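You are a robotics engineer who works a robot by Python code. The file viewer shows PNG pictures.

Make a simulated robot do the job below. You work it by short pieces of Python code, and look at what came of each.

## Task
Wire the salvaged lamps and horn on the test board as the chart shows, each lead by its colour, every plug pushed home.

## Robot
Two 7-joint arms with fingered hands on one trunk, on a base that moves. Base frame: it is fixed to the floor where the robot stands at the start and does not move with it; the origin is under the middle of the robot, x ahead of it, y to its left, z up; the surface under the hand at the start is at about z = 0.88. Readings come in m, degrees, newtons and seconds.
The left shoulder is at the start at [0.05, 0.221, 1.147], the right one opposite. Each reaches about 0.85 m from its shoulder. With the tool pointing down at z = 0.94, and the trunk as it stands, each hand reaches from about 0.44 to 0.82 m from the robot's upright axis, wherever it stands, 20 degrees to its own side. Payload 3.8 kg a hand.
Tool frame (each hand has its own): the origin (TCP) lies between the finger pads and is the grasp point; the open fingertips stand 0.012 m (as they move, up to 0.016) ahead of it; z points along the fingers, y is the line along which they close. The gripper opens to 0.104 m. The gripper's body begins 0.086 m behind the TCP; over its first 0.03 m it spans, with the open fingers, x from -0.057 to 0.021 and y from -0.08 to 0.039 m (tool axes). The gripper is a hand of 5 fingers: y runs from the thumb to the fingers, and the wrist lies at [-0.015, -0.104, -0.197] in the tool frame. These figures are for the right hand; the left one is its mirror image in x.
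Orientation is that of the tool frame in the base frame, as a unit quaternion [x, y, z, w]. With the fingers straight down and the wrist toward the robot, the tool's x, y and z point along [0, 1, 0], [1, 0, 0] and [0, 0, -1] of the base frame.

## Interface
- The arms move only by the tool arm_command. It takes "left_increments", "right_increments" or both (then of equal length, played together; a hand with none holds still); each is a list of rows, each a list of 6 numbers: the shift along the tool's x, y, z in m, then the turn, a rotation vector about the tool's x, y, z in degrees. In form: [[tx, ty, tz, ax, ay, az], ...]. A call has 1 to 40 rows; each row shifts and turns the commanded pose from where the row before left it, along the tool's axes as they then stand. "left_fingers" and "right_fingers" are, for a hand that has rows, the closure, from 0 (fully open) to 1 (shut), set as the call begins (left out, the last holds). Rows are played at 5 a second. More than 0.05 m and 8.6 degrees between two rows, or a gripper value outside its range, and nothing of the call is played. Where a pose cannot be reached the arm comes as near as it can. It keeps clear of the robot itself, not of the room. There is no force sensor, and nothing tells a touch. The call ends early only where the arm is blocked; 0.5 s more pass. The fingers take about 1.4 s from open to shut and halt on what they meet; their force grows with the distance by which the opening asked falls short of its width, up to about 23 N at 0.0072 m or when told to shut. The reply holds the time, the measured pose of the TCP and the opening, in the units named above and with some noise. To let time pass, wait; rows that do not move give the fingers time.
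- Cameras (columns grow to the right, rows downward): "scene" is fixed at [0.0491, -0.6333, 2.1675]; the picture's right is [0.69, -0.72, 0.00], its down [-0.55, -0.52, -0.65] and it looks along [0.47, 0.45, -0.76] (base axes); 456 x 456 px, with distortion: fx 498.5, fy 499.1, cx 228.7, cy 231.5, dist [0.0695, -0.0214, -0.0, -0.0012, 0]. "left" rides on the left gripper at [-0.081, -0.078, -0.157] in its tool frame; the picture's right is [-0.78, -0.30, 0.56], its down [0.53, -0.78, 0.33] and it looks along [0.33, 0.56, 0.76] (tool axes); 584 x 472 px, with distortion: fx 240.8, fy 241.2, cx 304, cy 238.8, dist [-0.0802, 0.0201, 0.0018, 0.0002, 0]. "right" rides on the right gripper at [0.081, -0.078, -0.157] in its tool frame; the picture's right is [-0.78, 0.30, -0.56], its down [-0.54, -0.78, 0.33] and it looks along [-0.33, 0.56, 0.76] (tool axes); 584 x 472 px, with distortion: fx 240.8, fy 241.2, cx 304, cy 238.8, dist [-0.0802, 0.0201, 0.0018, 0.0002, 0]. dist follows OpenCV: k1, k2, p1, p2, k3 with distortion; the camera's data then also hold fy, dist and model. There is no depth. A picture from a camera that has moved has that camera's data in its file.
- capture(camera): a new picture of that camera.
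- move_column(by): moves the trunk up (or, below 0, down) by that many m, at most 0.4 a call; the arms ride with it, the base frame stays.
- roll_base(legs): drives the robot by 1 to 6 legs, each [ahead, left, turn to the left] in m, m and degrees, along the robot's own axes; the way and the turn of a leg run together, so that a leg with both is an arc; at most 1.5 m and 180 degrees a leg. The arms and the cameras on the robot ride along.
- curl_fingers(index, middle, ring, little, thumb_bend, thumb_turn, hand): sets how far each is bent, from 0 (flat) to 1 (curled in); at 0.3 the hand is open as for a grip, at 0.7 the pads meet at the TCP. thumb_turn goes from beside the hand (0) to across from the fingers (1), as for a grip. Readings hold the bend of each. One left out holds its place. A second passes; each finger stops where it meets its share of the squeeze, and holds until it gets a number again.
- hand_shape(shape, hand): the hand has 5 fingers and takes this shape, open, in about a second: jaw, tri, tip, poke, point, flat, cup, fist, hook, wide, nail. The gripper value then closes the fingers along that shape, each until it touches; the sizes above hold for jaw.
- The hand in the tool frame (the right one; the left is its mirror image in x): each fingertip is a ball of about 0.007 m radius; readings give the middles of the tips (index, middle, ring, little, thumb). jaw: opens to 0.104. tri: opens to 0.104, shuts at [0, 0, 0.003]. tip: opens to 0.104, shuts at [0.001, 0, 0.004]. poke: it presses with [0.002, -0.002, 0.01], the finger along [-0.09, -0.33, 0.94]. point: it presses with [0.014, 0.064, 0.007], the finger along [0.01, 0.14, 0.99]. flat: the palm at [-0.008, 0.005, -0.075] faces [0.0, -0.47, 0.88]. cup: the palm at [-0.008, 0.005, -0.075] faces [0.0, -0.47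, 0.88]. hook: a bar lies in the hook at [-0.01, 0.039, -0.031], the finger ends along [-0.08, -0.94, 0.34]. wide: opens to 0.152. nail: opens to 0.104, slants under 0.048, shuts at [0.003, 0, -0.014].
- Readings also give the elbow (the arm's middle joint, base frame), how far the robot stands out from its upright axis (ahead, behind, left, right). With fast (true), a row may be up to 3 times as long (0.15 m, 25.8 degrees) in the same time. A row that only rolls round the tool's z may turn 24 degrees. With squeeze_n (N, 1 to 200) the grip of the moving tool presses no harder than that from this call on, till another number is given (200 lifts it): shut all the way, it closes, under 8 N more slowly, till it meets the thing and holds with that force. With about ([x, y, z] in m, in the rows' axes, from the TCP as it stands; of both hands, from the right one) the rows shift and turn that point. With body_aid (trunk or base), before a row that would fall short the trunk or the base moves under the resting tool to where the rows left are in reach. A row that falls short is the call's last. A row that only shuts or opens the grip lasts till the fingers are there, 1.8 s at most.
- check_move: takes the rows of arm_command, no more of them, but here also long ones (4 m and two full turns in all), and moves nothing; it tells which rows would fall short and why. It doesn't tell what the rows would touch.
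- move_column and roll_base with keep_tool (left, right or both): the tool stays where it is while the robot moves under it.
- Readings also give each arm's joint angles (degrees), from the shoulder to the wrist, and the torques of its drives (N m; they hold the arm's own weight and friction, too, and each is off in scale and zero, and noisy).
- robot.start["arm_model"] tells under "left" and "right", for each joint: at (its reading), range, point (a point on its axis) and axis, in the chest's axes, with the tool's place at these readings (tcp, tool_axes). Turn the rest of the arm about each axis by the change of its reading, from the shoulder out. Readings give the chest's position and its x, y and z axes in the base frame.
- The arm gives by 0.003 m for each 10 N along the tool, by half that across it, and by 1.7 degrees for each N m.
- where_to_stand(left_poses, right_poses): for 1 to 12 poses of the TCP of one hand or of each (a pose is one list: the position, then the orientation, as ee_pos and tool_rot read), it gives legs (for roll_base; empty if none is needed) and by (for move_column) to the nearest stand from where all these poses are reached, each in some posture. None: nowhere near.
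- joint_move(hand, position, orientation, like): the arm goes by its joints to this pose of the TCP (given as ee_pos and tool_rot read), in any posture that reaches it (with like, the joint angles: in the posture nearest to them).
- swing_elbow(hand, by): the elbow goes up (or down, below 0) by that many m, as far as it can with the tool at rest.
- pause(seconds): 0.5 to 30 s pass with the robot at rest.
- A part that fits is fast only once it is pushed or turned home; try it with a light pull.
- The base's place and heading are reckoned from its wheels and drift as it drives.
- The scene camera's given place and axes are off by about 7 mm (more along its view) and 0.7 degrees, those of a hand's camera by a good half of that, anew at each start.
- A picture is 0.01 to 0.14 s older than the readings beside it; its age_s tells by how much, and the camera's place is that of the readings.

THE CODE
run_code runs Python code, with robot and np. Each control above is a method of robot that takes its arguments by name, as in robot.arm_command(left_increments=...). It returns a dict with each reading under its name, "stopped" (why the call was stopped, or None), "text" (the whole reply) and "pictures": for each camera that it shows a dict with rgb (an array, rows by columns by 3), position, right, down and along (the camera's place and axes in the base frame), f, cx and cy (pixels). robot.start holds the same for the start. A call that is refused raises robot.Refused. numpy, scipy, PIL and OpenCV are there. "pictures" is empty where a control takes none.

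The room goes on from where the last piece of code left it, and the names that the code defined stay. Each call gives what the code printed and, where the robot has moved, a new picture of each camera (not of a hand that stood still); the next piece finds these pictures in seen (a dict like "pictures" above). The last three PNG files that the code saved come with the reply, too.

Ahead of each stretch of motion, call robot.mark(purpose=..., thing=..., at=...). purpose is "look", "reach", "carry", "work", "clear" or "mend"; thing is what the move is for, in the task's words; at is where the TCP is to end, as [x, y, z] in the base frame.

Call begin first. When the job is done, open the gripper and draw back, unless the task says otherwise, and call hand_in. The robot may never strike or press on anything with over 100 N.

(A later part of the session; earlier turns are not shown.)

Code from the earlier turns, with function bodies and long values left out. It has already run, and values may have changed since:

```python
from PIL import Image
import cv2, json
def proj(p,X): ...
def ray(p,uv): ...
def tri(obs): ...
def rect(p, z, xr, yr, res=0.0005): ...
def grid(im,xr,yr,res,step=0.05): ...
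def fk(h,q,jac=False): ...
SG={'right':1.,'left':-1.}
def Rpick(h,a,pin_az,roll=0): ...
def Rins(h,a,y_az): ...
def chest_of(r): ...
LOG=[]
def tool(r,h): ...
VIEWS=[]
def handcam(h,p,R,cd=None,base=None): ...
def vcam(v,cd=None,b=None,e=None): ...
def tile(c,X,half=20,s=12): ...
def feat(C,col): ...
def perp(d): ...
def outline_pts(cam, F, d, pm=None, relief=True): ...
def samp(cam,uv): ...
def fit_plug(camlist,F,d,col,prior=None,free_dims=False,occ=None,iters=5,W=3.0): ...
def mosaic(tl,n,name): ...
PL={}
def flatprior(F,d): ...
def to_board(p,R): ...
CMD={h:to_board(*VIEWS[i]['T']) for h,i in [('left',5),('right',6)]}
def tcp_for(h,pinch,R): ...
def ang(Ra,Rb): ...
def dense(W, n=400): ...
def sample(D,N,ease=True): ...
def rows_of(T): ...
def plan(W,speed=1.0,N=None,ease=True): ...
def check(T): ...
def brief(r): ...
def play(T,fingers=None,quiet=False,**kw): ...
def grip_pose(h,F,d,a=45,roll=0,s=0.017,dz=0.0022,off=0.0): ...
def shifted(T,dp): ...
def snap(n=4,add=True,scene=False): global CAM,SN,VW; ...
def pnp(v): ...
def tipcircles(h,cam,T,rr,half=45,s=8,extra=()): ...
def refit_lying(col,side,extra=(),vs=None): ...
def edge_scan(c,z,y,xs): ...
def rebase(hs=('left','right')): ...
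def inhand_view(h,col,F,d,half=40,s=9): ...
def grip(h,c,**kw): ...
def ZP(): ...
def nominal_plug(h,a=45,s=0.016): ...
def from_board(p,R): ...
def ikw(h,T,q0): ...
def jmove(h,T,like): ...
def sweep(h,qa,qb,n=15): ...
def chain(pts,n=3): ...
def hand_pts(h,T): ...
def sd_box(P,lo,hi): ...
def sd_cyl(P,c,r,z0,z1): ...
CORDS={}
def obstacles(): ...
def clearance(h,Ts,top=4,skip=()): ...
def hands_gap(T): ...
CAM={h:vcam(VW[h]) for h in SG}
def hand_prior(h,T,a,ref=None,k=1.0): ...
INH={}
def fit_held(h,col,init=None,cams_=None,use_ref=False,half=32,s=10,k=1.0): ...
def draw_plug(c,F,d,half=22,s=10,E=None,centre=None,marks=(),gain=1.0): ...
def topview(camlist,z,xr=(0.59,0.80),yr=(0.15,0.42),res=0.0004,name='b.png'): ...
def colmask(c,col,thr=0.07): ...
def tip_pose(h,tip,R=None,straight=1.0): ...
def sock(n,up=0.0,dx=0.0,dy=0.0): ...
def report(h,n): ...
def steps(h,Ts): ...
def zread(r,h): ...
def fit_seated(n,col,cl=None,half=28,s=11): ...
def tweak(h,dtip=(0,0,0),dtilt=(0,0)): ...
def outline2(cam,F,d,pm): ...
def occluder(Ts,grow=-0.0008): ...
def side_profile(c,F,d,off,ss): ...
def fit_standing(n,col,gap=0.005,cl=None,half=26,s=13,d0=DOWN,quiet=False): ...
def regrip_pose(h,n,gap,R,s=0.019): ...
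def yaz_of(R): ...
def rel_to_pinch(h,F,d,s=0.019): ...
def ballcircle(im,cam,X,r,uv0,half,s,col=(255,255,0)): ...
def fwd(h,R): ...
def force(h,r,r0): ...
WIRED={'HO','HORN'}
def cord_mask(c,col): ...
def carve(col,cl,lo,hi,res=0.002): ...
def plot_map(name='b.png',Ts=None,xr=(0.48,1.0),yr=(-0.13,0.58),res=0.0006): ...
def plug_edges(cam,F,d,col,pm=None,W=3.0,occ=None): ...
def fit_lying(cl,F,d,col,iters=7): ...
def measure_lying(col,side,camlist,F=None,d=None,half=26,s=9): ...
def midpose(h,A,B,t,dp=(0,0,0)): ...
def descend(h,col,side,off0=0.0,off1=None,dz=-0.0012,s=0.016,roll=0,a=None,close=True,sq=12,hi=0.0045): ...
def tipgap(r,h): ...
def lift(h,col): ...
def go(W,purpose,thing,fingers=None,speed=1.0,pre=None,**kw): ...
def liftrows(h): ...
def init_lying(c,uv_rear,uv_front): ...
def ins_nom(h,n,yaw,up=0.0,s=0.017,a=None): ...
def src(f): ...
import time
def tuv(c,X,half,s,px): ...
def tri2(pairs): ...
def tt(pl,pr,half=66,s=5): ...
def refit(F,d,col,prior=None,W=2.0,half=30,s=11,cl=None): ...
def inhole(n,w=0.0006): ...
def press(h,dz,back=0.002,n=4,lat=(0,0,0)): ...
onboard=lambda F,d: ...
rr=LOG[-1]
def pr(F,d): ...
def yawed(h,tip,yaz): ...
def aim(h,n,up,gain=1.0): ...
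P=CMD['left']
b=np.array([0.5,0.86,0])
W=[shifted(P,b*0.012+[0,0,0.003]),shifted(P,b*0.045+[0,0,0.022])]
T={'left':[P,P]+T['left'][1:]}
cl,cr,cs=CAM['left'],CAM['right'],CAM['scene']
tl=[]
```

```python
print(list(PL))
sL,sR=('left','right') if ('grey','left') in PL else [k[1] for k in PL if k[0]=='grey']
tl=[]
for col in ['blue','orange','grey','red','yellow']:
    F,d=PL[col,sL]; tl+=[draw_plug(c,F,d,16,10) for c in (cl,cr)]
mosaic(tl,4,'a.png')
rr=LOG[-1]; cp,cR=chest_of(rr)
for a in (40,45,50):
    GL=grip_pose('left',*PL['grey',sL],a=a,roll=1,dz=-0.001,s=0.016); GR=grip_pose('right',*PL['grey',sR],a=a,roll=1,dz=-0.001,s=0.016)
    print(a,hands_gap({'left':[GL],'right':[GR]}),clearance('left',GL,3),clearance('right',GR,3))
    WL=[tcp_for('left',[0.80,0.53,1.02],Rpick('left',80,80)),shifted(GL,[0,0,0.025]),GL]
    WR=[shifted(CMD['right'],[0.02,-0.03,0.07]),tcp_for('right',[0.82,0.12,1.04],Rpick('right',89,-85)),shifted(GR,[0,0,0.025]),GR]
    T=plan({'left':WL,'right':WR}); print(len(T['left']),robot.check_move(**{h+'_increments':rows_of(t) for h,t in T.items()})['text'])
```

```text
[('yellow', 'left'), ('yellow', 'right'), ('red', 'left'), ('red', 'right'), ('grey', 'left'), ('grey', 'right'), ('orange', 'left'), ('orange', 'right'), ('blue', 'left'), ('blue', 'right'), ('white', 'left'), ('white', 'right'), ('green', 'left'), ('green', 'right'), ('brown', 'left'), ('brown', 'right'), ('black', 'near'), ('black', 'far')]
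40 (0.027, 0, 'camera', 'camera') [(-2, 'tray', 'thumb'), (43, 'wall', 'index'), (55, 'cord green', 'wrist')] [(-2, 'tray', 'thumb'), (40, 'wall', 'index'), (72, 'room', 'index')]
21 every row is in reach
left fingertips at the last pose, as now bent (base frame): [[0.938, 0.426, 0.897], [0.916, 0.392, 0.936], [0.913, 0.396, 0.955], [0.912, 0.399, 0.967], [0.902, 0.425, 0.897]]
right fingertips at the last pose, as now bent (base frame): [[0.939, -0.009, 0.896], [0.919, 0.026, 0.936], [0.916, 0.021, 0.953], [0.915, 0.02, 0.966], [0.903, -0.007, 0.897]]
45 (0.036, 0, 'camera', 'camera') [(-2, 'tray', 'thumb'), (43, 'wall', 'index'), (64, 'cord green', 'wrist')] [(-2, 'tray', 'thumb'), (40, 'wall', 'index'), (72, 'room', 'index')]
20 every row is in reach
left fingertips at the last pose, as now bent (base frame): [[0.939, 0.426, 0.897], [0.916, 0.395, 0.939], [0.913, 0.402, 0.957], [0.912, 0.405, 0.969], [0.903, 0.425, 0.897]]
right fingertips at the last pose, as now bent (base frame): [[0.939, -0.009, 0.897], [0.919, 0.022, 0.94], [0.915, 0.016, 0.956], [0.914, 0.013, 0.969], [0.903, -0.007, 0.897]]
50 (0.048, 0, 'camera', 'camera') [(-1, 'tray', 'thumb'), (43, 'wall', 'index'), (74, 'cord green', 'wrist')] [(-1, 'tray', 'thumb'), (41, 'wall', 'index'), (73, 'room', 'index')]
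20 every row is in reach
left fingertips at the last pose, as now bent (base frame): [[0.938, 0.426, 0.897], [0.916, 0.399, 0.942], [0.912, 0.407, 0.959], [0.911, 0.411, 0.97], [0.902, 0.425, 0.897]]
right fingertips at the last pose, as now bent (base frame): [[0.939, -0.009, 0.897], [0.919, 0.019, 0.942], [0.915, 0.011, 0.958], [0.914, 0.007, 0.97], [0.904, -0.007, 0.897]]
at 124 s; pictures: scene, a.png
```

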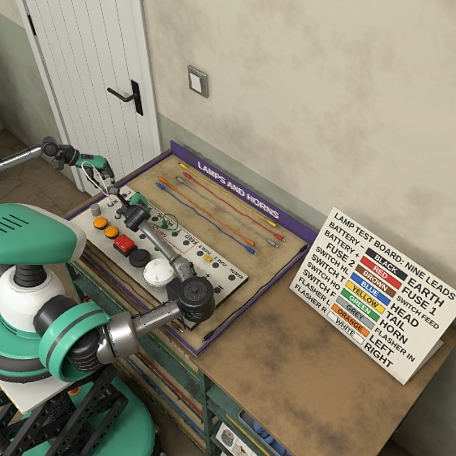

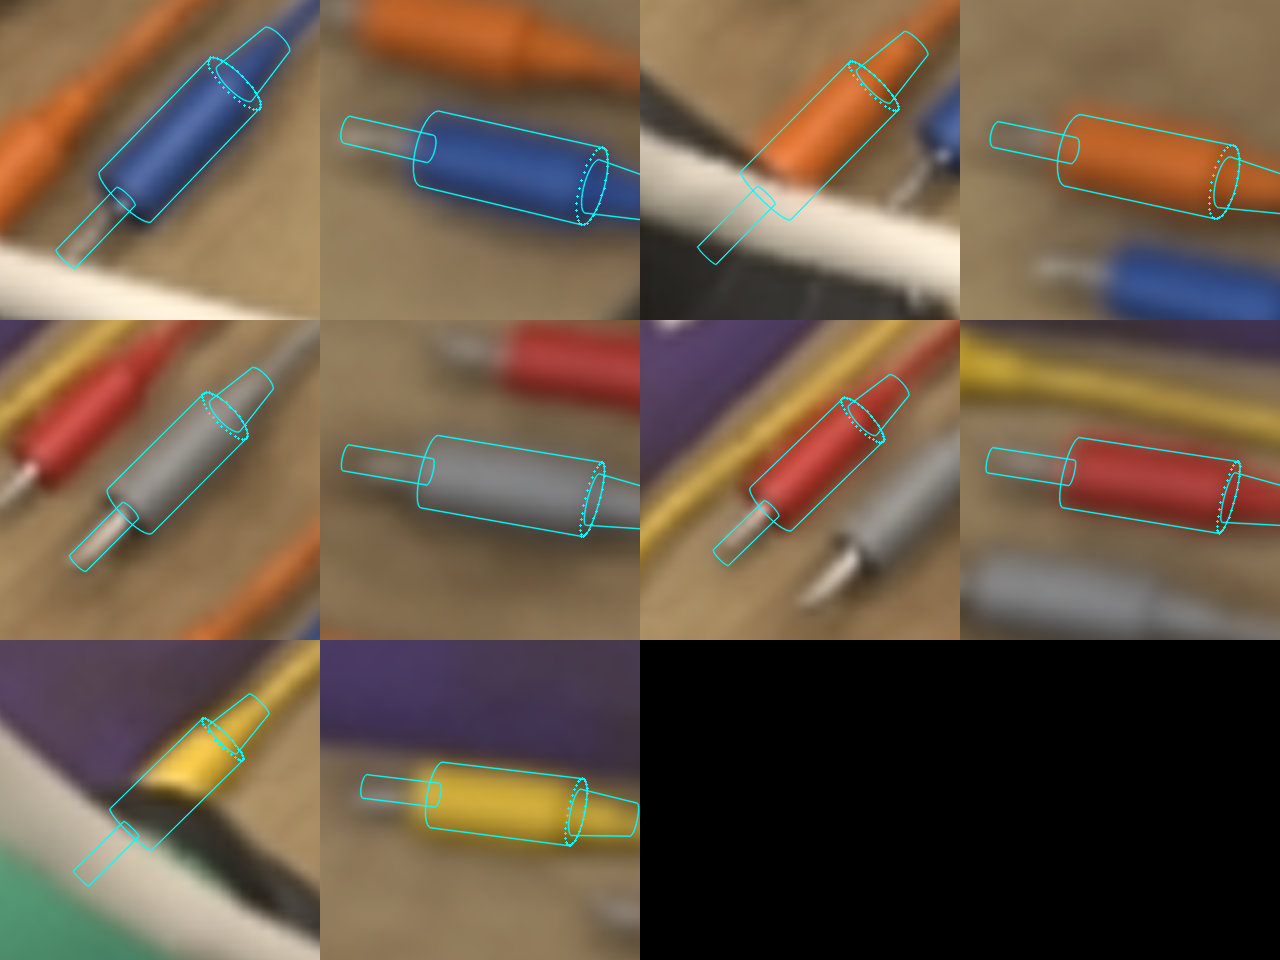

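```python
AH={'left':45,'right':45}; INH.clear(); DROP=[]
WL=[shifted(CMD['left'],[0.03,0.012,0.030]),tcp_for('left',[0.80,0.555,1.005],Rpick('left',85,82))]
WR=[shifted(CMD['right'],[0.004,-0.004,0.035]),tcp_for('right',[0.70,0.33,1.045],Rins('right',30,10)),tcp_for('right',[0.78,0.13,1.045],Rpick('right',88,-86))]
r=go({'right':WR,'left':WL},'reach','orange lead plugs')
snap(scene=True)
Image.fromarray(np.hstack([CAM['left']['rgb'],CAM['right']['rgb']])).save('b.png')
Image.fromarray(tile(CAM['scene'],np.array([0.70,0.35,0.93]),90,5)).save('c.png')
```

```text
rows 12 {'right': [(40, 'cord green', 'thumb', 4), (77, 'plug RIGHT', 'thumb', 0), (82, 'plug HO', 'little', 0)], 'left': [(65, 'board', 'thumb', 0), (66, 'plug R', 'thumb', 0), (83, 'tray', 'thumb', 0)]}
hands (0.107, 0, 'index', 'index')
t 128.0 stopped None chest [0.2059, 0.2454, 1.0654]
right pos [0.7823 0.1308 1.0504] err mm [0.4 0.5 0.4] deg 0.41 open 0.0205 q [132, 38, -94, 90, -98, 79, -131] elbow [0.47, -0.13, 1.17] tips [0.0002, 0.017, 0.0044] [0.0003, -0.0194, 0.0025]
left pos [0.8014 0.5541 1.0093] err mm [-0.6 -0.1 -0.7] deg 0.38 open 0.0232 q [116, 57, -80, 87, 78, -77, 21] elbow [0.42, 0.7, 1.09] tips [0.0002, 0.0185, 0.0051] [0.0, -0.0181, 0.0028]
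right sockets ['FEED', 'FUSE2', 'FUSE1', 'EARTH', 'HORN', 'PLUS'] e [-0.3  0.6 -0.4] [ 0.08 -0.1   0.01] rms 0.05 | true-cmd [-0.2  0.5 -0.2] [ 0.24 -0.    0.34]
left sockets ['L', 'IN'] e [ 0.2 -0.   0.5] [-0.01  0.01 -0.  ] rms 0.01 | true-cmd [-0.5  0.  -0.1] [-0.08  0.27  0.26]
at 128 s; pictures: scene, right, left, b.png, c.png
```

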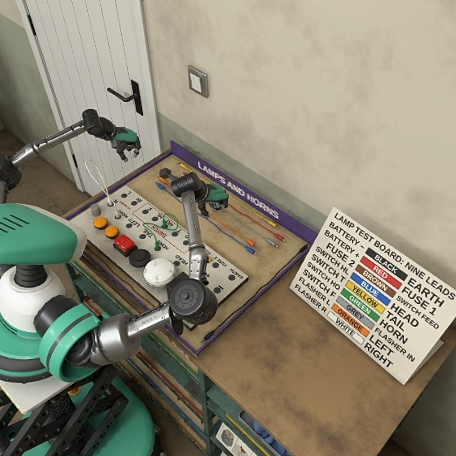

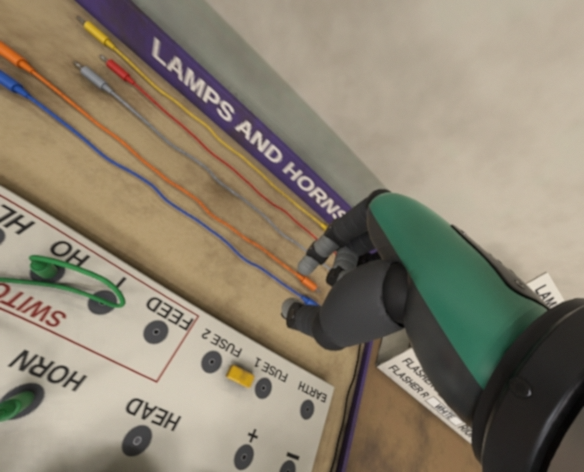

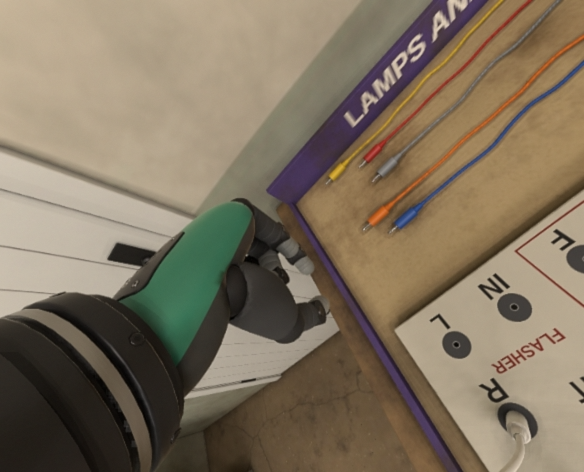

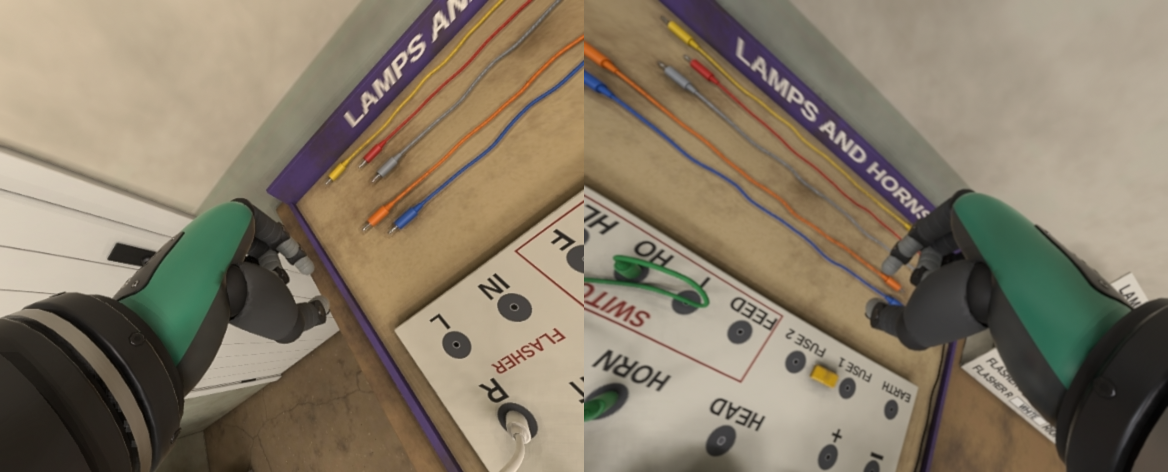

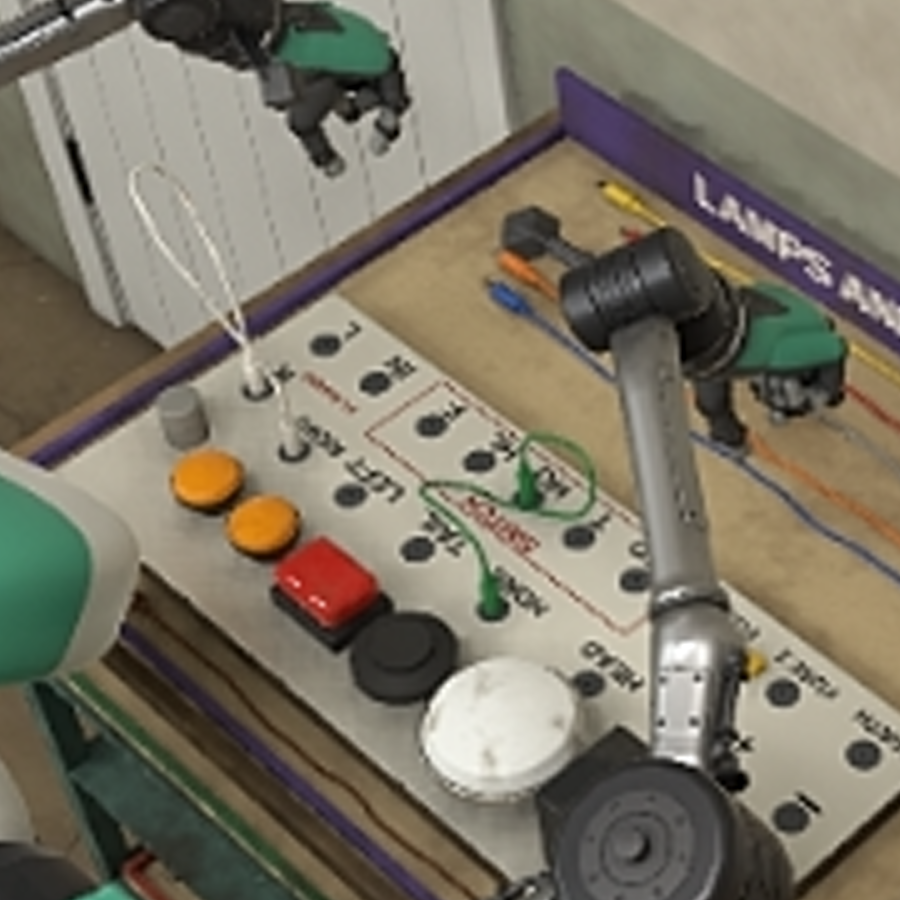

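```python
def resamp(P,n):
    P=np.array(P,float); s=np.r_[0,np.cumsum(np.linalg.norm(np.diff(P,axis=0),axis=1))]; t=np.linspace(0,s[-1],n)
    return np.stack([np.interp(t,s,P[:,k]) for k in range(P.shape[1])],1)
def cord3d(c1,p1,c2,p2,n=90):
    A=resamp(p1,n); B=resamp(p2,n); ra=np.array([ray(c1,u) for u in A]); rb=np.array([ray(c2,u) for u in B]); o=np.array(c2['position'])-np.array(c1['position'])
    N=np.cross(ra[:,None],rb[None]); nn=np.linalg.norm(N,axis=2); D=np.abs(N@o)/nn
    C=np.full((n,n),1e9); C[0,0]=D[0,0]
    for i in range(n):
        for j in range(n):
            if i+j: C[i,j]=D[i,j]+min(C[i-1,j]+2e-4 if i else 1e9,C[i,j-1]+2e-4 if j else 1e9,C[i-1,j-1] if i and j else 1e9)
    i=j=n-1; path=[(i,j)]
    while i+j:
        i,j=min([(a,b) for a,b in((i-1,j-1),(i-1,j),(i,j-1)) if a>=0 and b>=0],key=lambda t:C[t]); path.append((i,j))
    P=np.array([tri([(c1,A[i]),(c2,B[j])])[0] for i,j in path[::-1]])
    from scipy.ndimage import uniform_filter1d
    P=resamp(uniform_filter1d(P,7,axis=0,mode='nearest'),80); print('length',np.linalg.norm(np.diff(P,axis=0),axis=1).sum().round(3),'mean miss',np.mean([D[t] for t in path]).round(4)); return P
vp=[v for v in VIEWS[-4:-2]]; cpv={v['cam']:vcam(v) for v in vp}
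pl=[(368,270),(355,252),(335,238),(300,229),(255,216),(222,195),(205,165),(210,135),(240,105),(290,72),(340,52),(385,48),(420,65),(438,100),(436,150),(430,195),(431,222)]
pr_=[(u-584,v) for u,v in [(822,250),(800,215),(770,185),(720,150),(670,122),(625,114),(595,122),(590,138),(610,162),(660,190),(720,218),(780,242),(830,265),(855,285),(863,298)]]
Pw=cord3d(cpv['left'],pl,cpv['right'],pr_); print(Pw[::8].round(3)); CORDS['white']=Pw
cl,cr,cs=CAM['left'],CAM['right'],CAM['scene']
X=np.array([0.70,0.35,0.93]); im=tile(cs,X,90,5)
for C in (Pw,CORDS['green'][::5]):
    for q in (proj(cs,C)-proj(cs,X)+90)*5: cv2.circle(im,tuple(q.round().astype(int).tolist()),1,(255,0,255),-1)
Image.fromarray(im).save('c.png')
tl=[]
for col in ['blue','orange']:
    tl+=measure_lying(col,'left',[cl])
mosaic(tl,2,'a.png')
Image.fromarray(np.hstack([grid(rect(cl,ZP()-0.002,(0.82,1.0),(0.40,0.54),0.00025),(0.82,1.0),(0.40,0.54),0.00025,0.01),grid(rect(cr,ZP()-0.002,(0.82,1.0),(-0.02,0.12),0.00025),(0.82,1.0),(-0.02,0.12),0.00025,0.01)])).save('b.png')
```

```text
length 0.399 mean miss 0.0006
[[0.656 0.507 0.951]
 [0.661 0.515 0.99 ]
 [0.66  0.533 1.026]
 [0.651 0.55  1.062]
 [0.63  0.552 1.095]
 [0.604 0.525 1.103]
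 [0.6   0.492 1.083]
 [0.611 0.468 1.053]
 [0.624 0.447 1.02 ]
 [0.633 0.439 0.982]]
blue left [0.8463 0.4756 0.8971] az 90.2 moved [-0.2  1.1 -0.1] [40] [0.18 0.18 0.15 0.59 0.29] 0.08
orange left [0.8737 0.4964 0.8971] az 89.7 moved [1.2 0.8 0.4] [40] [0.21 0.21 0.15 0.7  0.3 ] 0.18
at 128 s; pictures: c.png, a.png, b.png
```

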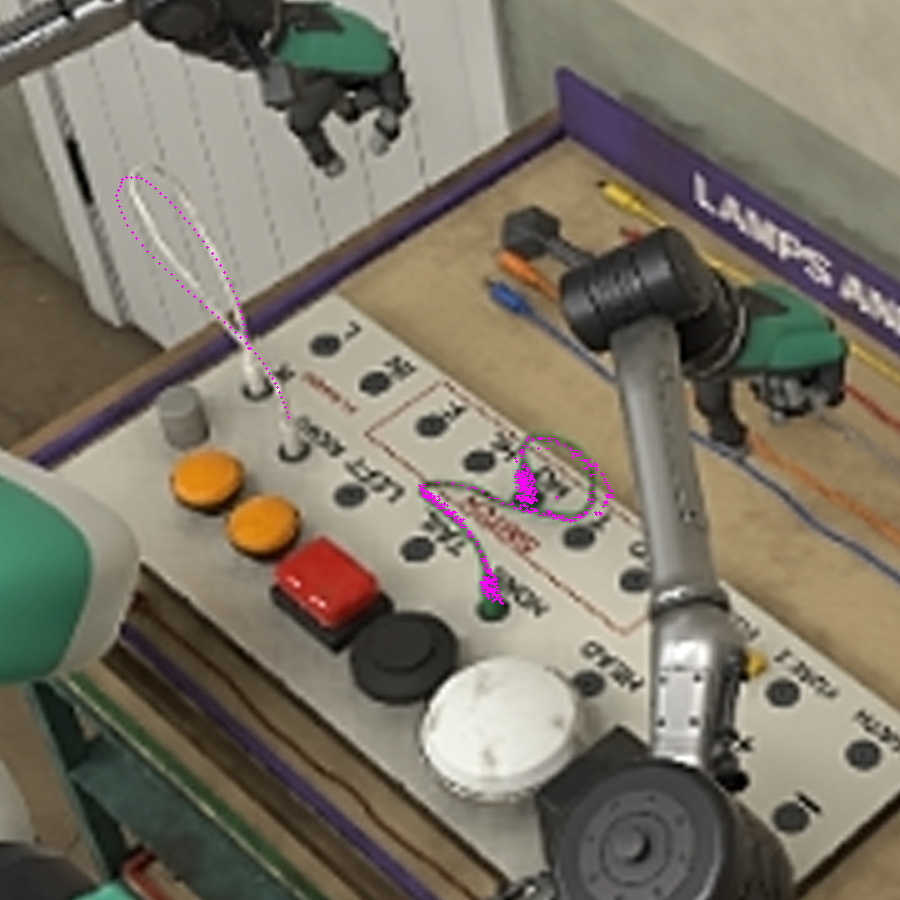

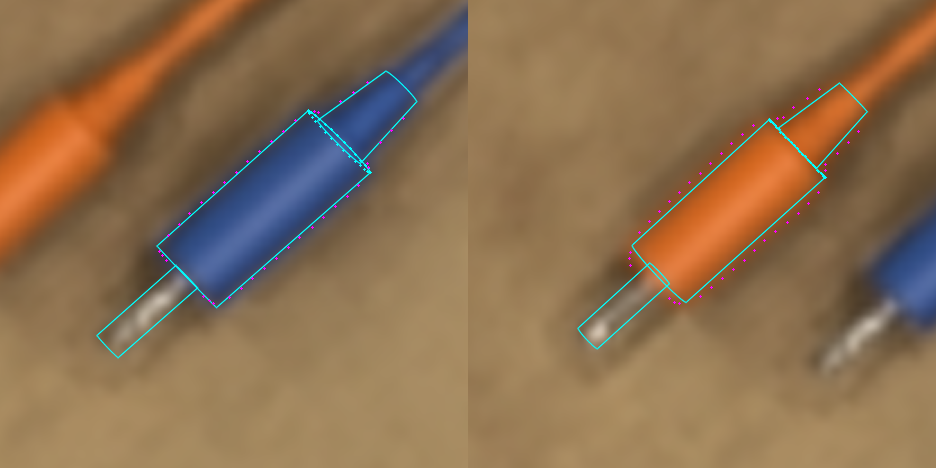

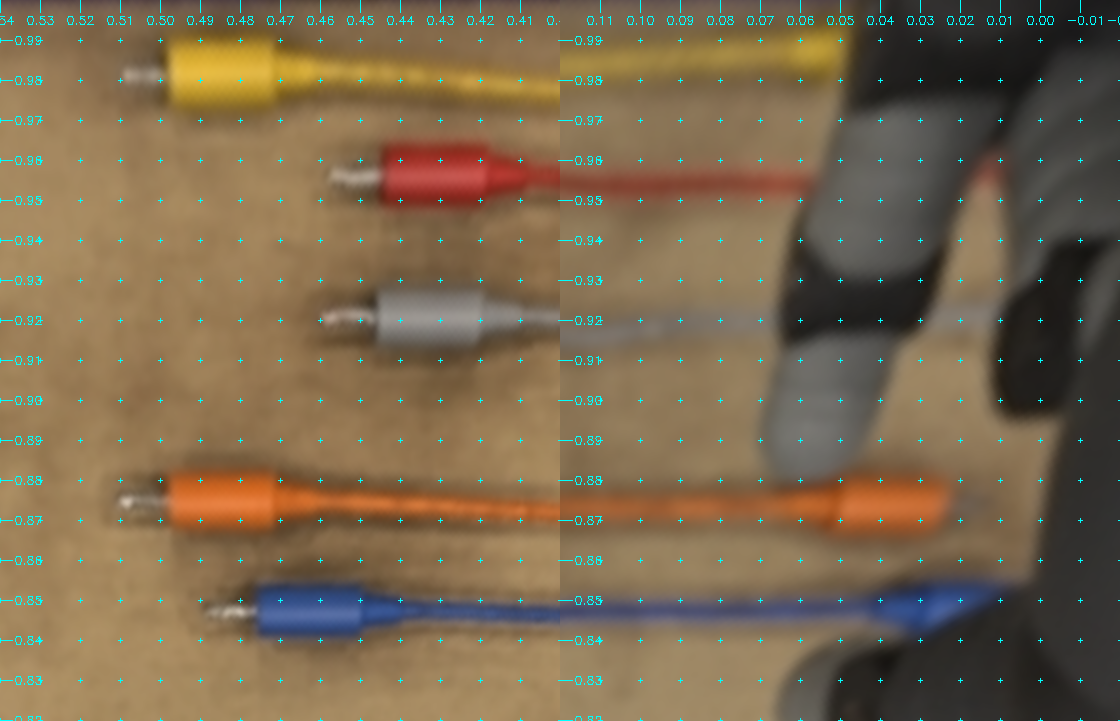

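```python
AH={'left':47,'right':47}
measure_lying('orange','right',[cr],F=[0.8725,0.024,ZP()]); 
GL=grip_pose('left',*PL['orange','left'],a=47,roll=1,dz=-0.001,s=0.0145); GR=grip_pose('right',*PL['orange','right'],a=47,roll=1,dz=-0.001,s=0.017)
print(hands_gap({'left':[GL],'right':[GR]}),clearance('left',GL,4),clearance('right',GR,4))
rr=LOG[-1]; cp,cR=chest_of(rr)
def arm_pts(h,T,q0):
    q,e=ikw(h,T,q0); P=fk(h,q,True)[3]@cR.T+cp; return P,q
for h,G in (('left',GL),('right',GR)):
    P,q=arm_pts(h,G,np.radians(rr[h+'_joint angles'])); print(h,P[3].round(3),P[5].round(3),np.degrees(q).round())
    seg=np.linspace(P[3],P[5],30); print({n:round(float(np.linalg.norm(seg[:,None]-C[None],axis=2).min()),3) for n,C in CORDS.items()})
WL=[shifted(GL,[-0.005,0.01,0.085]),shifted(GL,[0,0,0.045]),shifted(GL,[0,0,0.022])]
WR=[shifted(GR,[-0.005,0.0,0.085]),shifted(GR,[0,0,0.045]),shifted(GR,[0,0,0.022])]
T=plan({'left':WL,'right':WR}); print({h:clearance(h,T[h],3) for h in T},hands_gap(T)); r=check(T)
```

```text
orange right [0.8722 0.029  0.8971] az -91.3 moved [ 1.2 -0.4 -0.1] [40] [0.23 0.33 0.15 0.83 0.34] 0.14
(0.042, 0, 'camera', 'camera') [(-2, 'tray', 'thumb'), (42, 'board', 'camera'), (53, 'cord green', 'camera'), (53, 'plug HO', 'camera')] [(-2, 'tray', 'thumb'), (35, 'cord green', 'camera'), (44, 'board', 'camera'), (80, 'plug HO', 'camera')]
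left [0.518 0.566 1.079] [0.768 0.353 1.053] [ 111.   25. -100.   72.   42.  -85.   36.]
{'green': 0.114, 'white': 0.009}
right [ 0.525 -0.037  1.12 ] [0.77  0.173 1.053] [ 120.   18. -116.   69. -124.   81. -136.]
{'green': 0.099, 'white': 0.308}
{'left': [(20, 'tray', 'thumb', 10), (54, 'cord green', 'camera', 10), (60, 'plug HO', 'camera', 10)], 'right': [(20, 'tray', 'thumb', 10), (40, 'cord green', 'camera', 10), (63, 'board', 'camera', 10)]} (0.042, 8, 'camera', 'camera')
every row is in reach
left fingertips at the last pose, as now bent (base frame): [[0.893, 0.479, 0.919], [0.87, 0.449, 0.962], [0.867, 0.456, 0.98], [0.866, 0.46, 0.992], [0.857, 0.478, 0.919]]
right fingertips at the last pose, as now bent (base frame): [[0.891, 0.044, 0.919], [0.87, 0.073, 0.963], [0.867, 0.066, 0.979], [0.865, 0.063, 0.992], [0.855, 0.045, 0.919]]
at 128 s; pictures: scene
```

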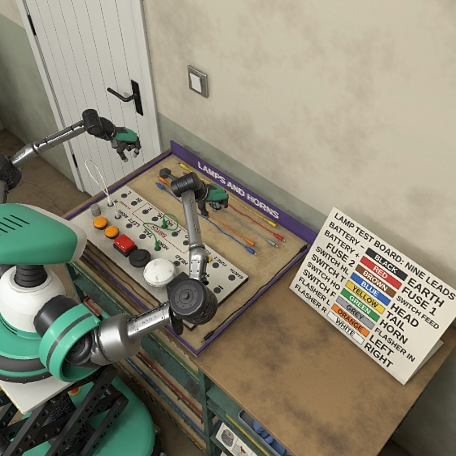

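```python
robot.mark(purpose='reach',thing='orange lead plugs',at=[float(x) for x in from_board(*GL)[0]])
r=play(T,{'left':0.845,'right':0.845}); snap(scene=True); cl,cr=CAM['left'],CAM['right']
print(tipgap(r,'left'),tipgap(r,'right'))
tl=measure_lying('orange','left',[cl],half=40,s=8)+measure_lying('orange','right',[cr],half=40,s=8)+measure_lying('blue','left',[cl],half=40,s=8)+measure_lying('blue','right',[cr],half=40,s=8)
mosaic(tl,2,'a.png')
Image.fromarray(tile(CAM['scene'],np.array([0.70,0.35,0.93]),90,5)).save('c.png')
```

```text
t 130.4 stopped None chest [0.2031, 0.245, 1.0655]
right pos [0.8751 0.0492 0.9207] err mm [ 0.5 -0.1 -1.3] deg 0.22 open 0.0171 q [122, 17, -115, 68, -123, 82, -138] elbow [0.52, -0.04, 1.13] tips [-0.0003, 0.0141, 0.0037] [-0.0009, -0.0159, 0.0031]
left pos [0.8747 0.478  0.9222] err mm [-0.8 -0.5  0.2] deg 0.3 open 0.0143 q [112, 25, -99, 72, 43, -86, 35] elbow [0.51, 0.57, 1.09] tips [-0.0009, 0.0147, 0.0036] [-0.0001, -0.0167, 0.0031]
right sockets [] e [0. 0. 0.] [0. 0. 0.] rms None | true-cmd [ 0.7  0.5 -1.6] [-0.03  0.25  0.03]
left sockets [] e [0. 0. 0.] [0. 0. 0.] rms None | true-cmd [-0.3 -1.6  0.1] [-0.26 -0.01  0.16]
31.4 30.0
orange left [0.8722 0.4931 0.8971] az 89.9 moved [-1.5 -3.3 -0. ] [40] [0.18 0.48 0.15 0.57 0.26] 0.18
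orange right [0.8723 0.0288 0.8971] az -89.8 moved [ 0.1 -0.2 -0. ] [40] [0.17 0.52 0.15 0.53 0.25] 0.19
blue left [0.8453 0.4725 0.8971] az 90.2 moved [-1.  -3.1 -0. ] [40] [0.13 0.42 0.15 0.41 0.26] 0.18
blue right [0.8469 0.0072 0.8971] az -89.9 moved [-0.1  0.1  0.2] [40] [0.13 0.61 0.15 0.48 0.27] 0.26
at 131 s; pictures: scene, right, left, a.png, c.png
```

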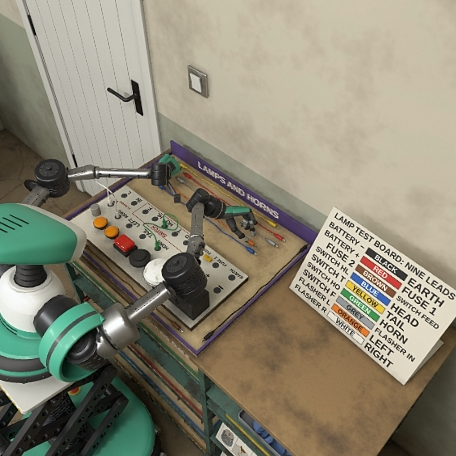

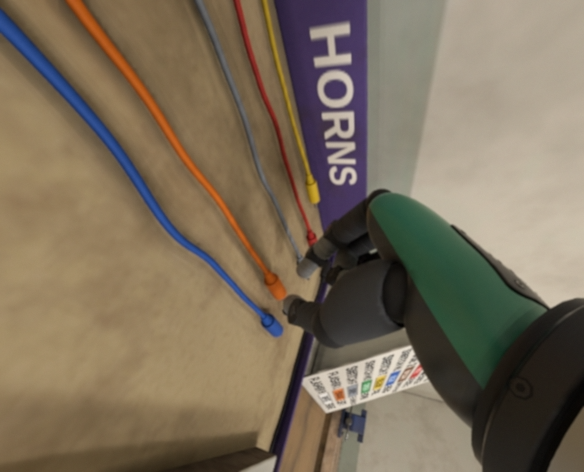

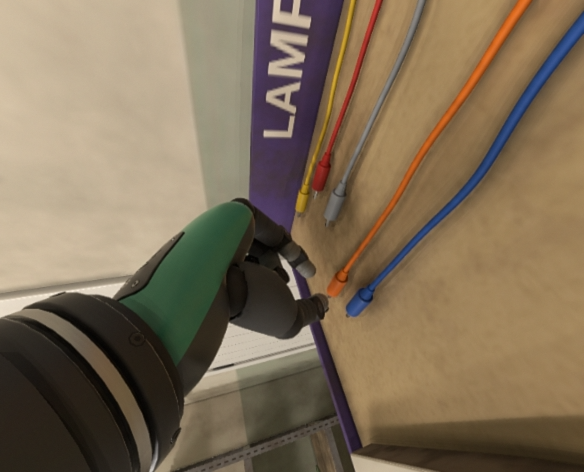

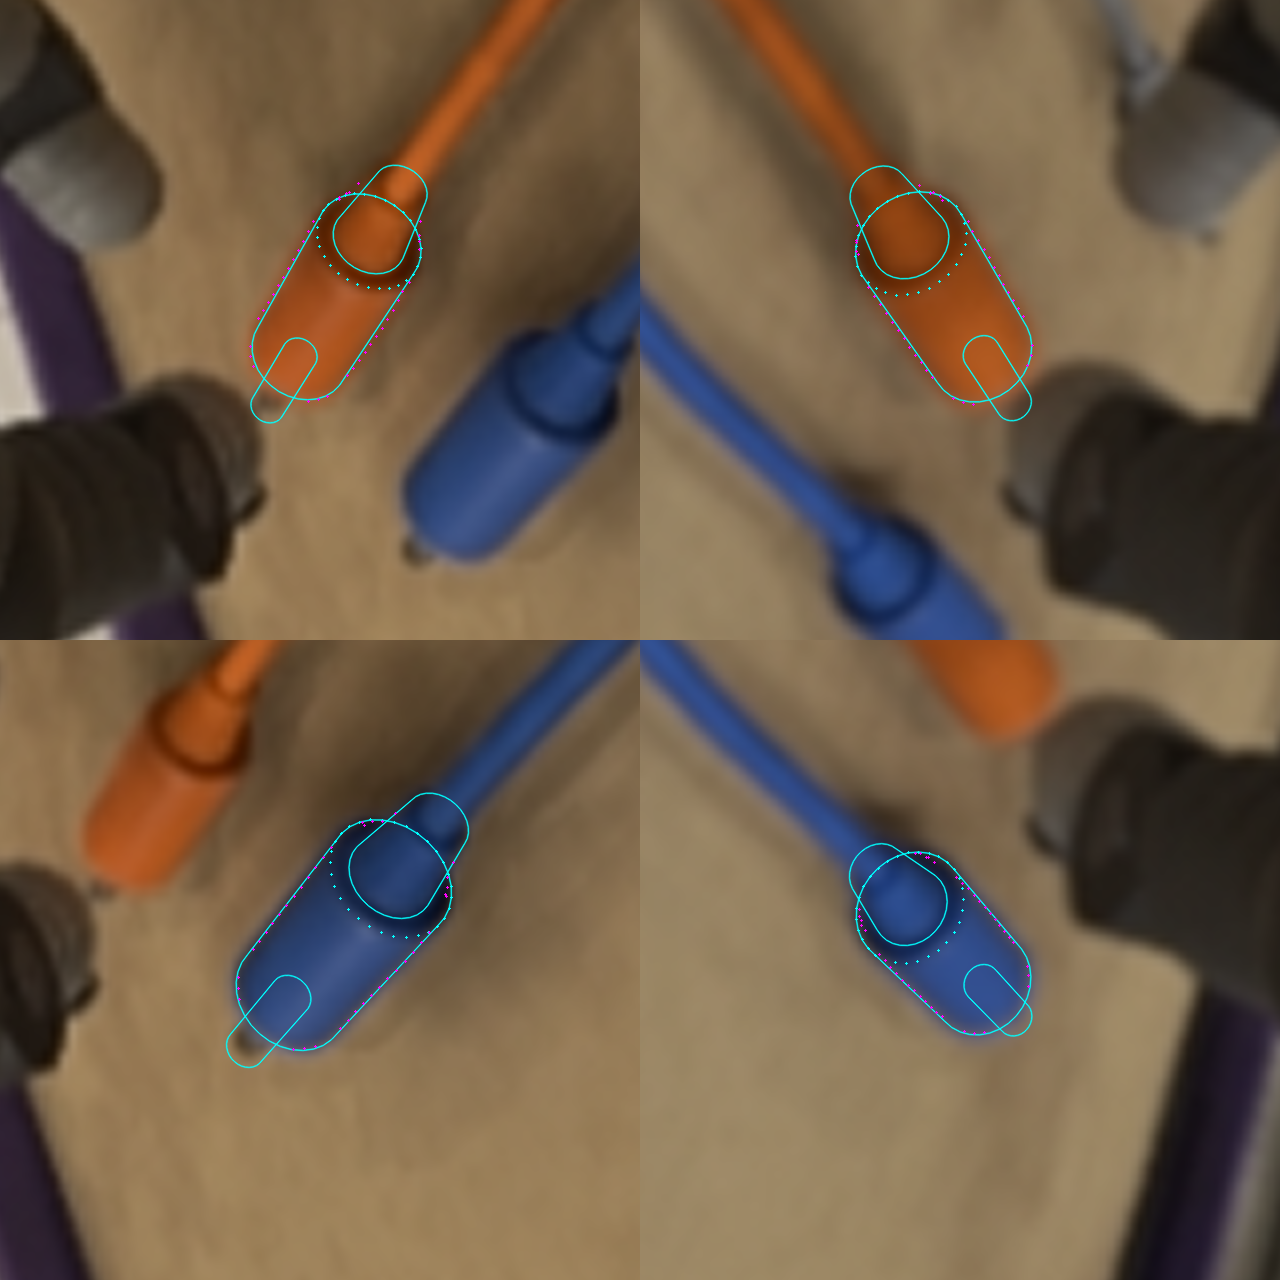

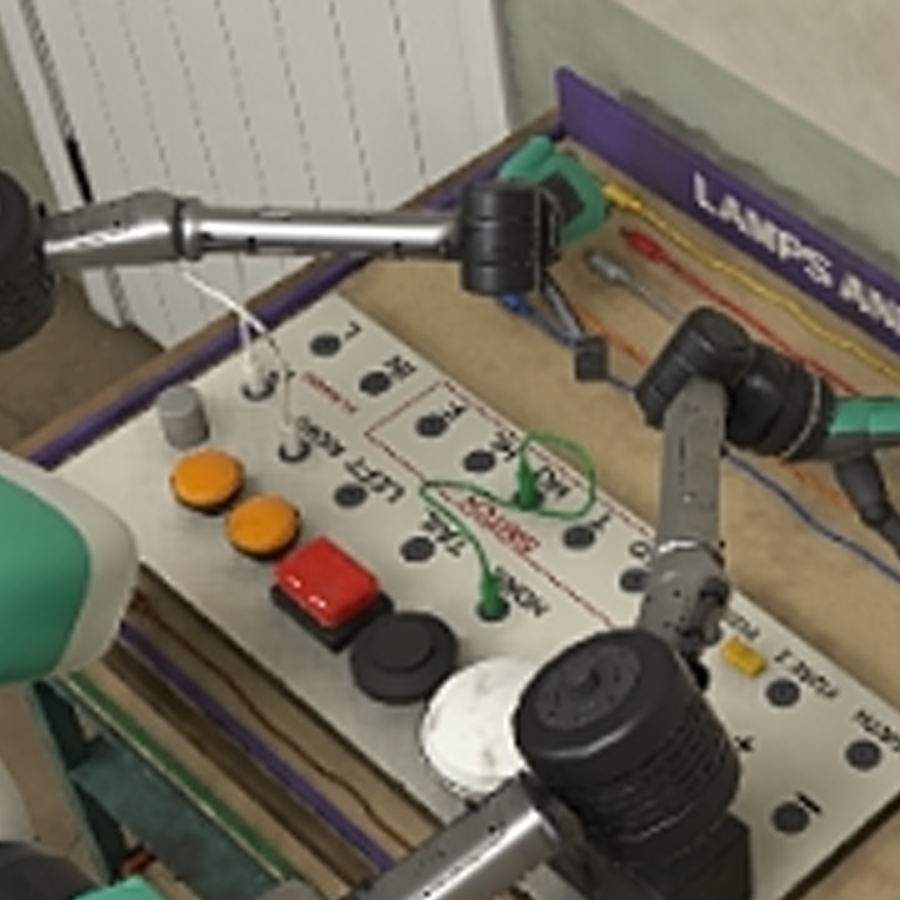

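```python
PL['orange','left']=(np.array([0.8729,0.4955,ZP()]),PL['orange','left'][1]); PL['blue','left']=(np.array([0.8462,0.4748,ZP()]),PL['blue','left'][1])
def down2(spec,N=4):
    rebase(list(spec)); T={}; G={}
    for h,(col,side,s,dz,off) in spec.items():
        G[h]=grip_pose(h,*PL[col,side],a=AH[h],roll=1,dz=dz,s=s,off=off); T[h]=sample(dense([CMD[h],shifted(G[h],[0,0,0.012]),G[h]]),N)
    r0=LOG[-1]; r=play(T,quiet=True)
    for h in spec:
        p,R=to_board(*tool(r,h)); print(h,'down: err',((p-G[h][0])*1e3).round(1),'tips',r[h+'_fingertips'][0],r[h+'_fingertips'][4],'force',force(h,r,r0)[0])
    return r
r=down2({'left':('orange','left',0.0145,-0.0040,0.0012),'right':('orange','right',0.017,-0.0030,0.0012)})
snap(add=False); cl,cr=CAM['left'],CAM['right']
mosaic([inhand_view(h,'orange',*PL['orange',h],half=40,s=8) for h in ('left','right')],2,'a.png')
```

```text
left down: err [-2.   1.   3.7] tips [0.0005, 0.0146, 0.0041] [0.0006, -0.0161, 0.0026] force [-0.3 -0.1 -5.5]
right down: err [-0.9  0.7  3.5] tips [-0.0003, 0.0141, 0.0037] [-0.0011, -0.0149, 0.0017] force [-0.1 -1.2 -3.1]
right sockets [] e [0. 0. 0.] [0. 0. 0.] rms None | true-cmd [-0.8  0.4  3.4] [-0.05 -0.47 -0.16]
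left sockets [] e [0. 0. 0.] [0. 0. 0.] rms None | true-cmd [-1.9  1.3  3.2] [ 0.2  -0.07  0.08]
at 132 s; pictures: scene, right, left, a.png
```

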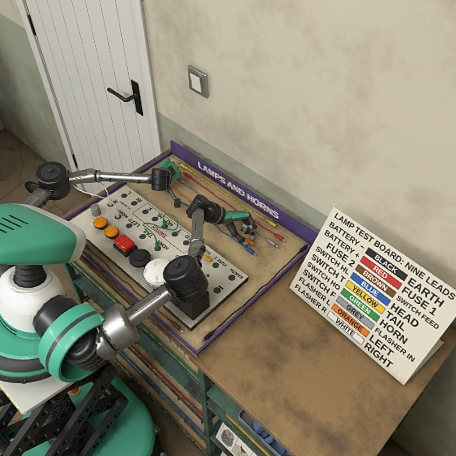

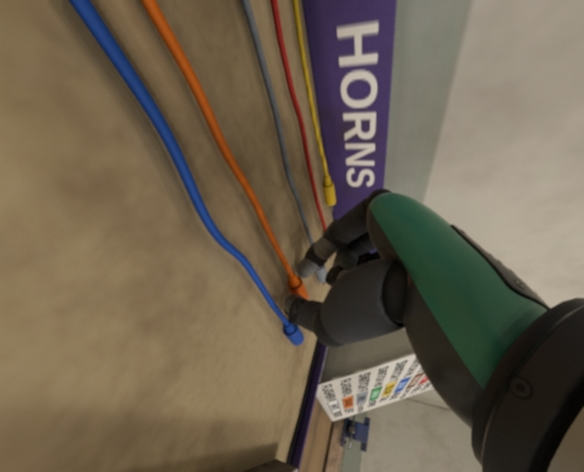

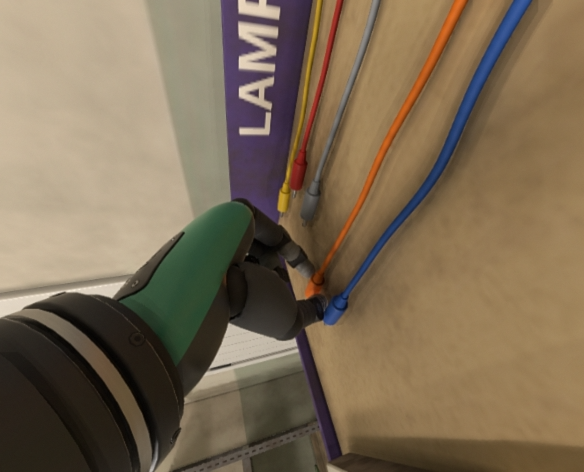

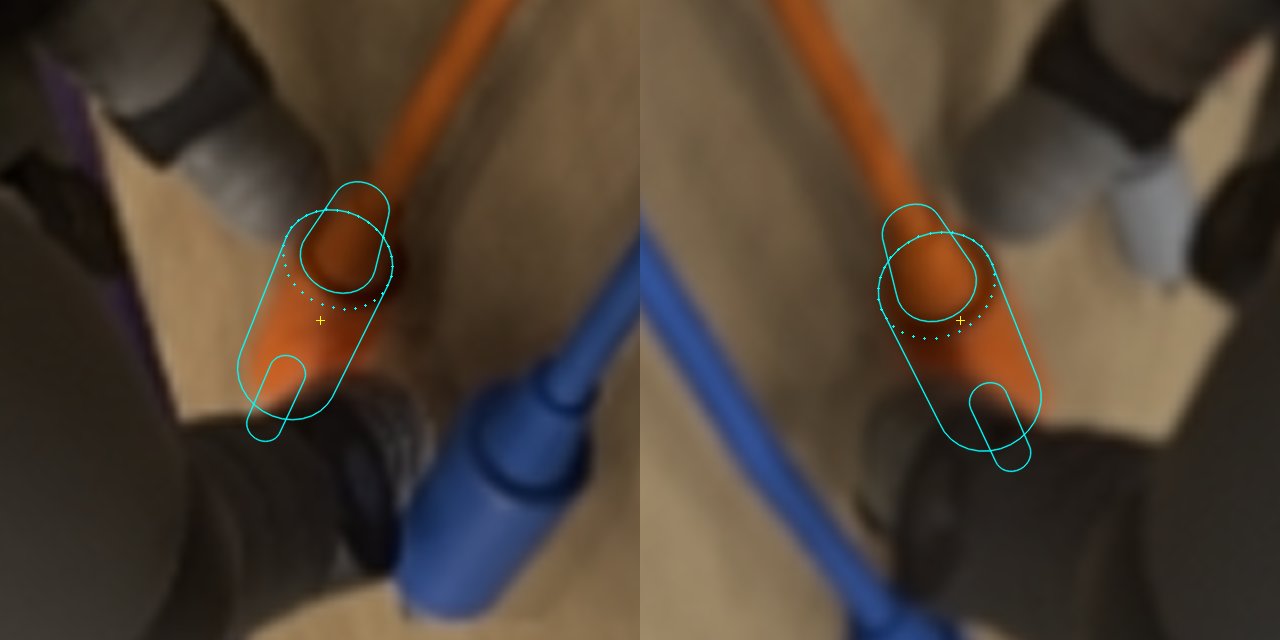

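```python
r=play({h:[CMD[h]]*4 for h in SG},{'left':1.0,'right':1.0},squeeze_n=9,quiet=True); print([tipgap(r,h) for h in SG],[force(h,r,LOG[-3])[0] for h in SG])
robot.mark(purpose='carry',thing='orange lead to L and LEFT',at=[0.716,0.5065,0.96])
inw={'left':np.array([0,-1.,0]),'right':np.array([0,1.,0])}
T={h:[CMD[h]]+[shifted(CMD[h],inw[h]*b+[0,0,z]) for b,z in ((0,0.005),(0.001,0.012),(0.003,0.021),(0.006,0.032))] for h in SG}
r=play(T,quiet=True); print([tipgap(r,h) for h in SG]); snap(add=False)
tl=[]
for h in ('left','right'):
    INH.pop(h,None); F,d=nominal_plug(h,AH[h],0.0145 if h=='left' else 0.017); F=F+[0,0,-0.003]
    tl+=fit_held(h,'orange',init=(F,d),cams_=[h],half=36,s=9)
mosaic(tl,2,'a.png')
```

```text
[20.6, 20.9] [array([-1.1, -0.7, -3.7]), array([-3.2, -0.2, -6.1])]
[21.9, 20.6]
right sockets [] e [0. 0. 0.] [0. 0. 0.] rms None | true-cmd [ 0.4 -0.6  2.6] [ 0.01 -0.42 -0.21]
left sockets [] e [0. 0. 0.] [0. 0. 0.] rms None | true-cmd [-0.8  2.3  1.6] [ 0.16  0.18 -0.01]
left orange tip [0.8693 0.5041 0.931 ] tilt xy deg [-7.7 55.6] | in hand: s 14.1 y 0.2 n -2.3 piv 11.5 yaw -7.6 | n [34] sd [1.5 2.2 1.3 3.7 1.5] rms 0.45
right orange tip [0.8677 0.0221 0.9357] tilt xy deg [-11.8 -54.6] | in hand: s 17.2 y 0.4 n 0.3 piv -13.2 yaw -11.5 | n [31] sd [1.4 1.9 1.1 3.7 1.6] rms 0.39
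at 135 s; pictures: scene, right, left, a.png
```

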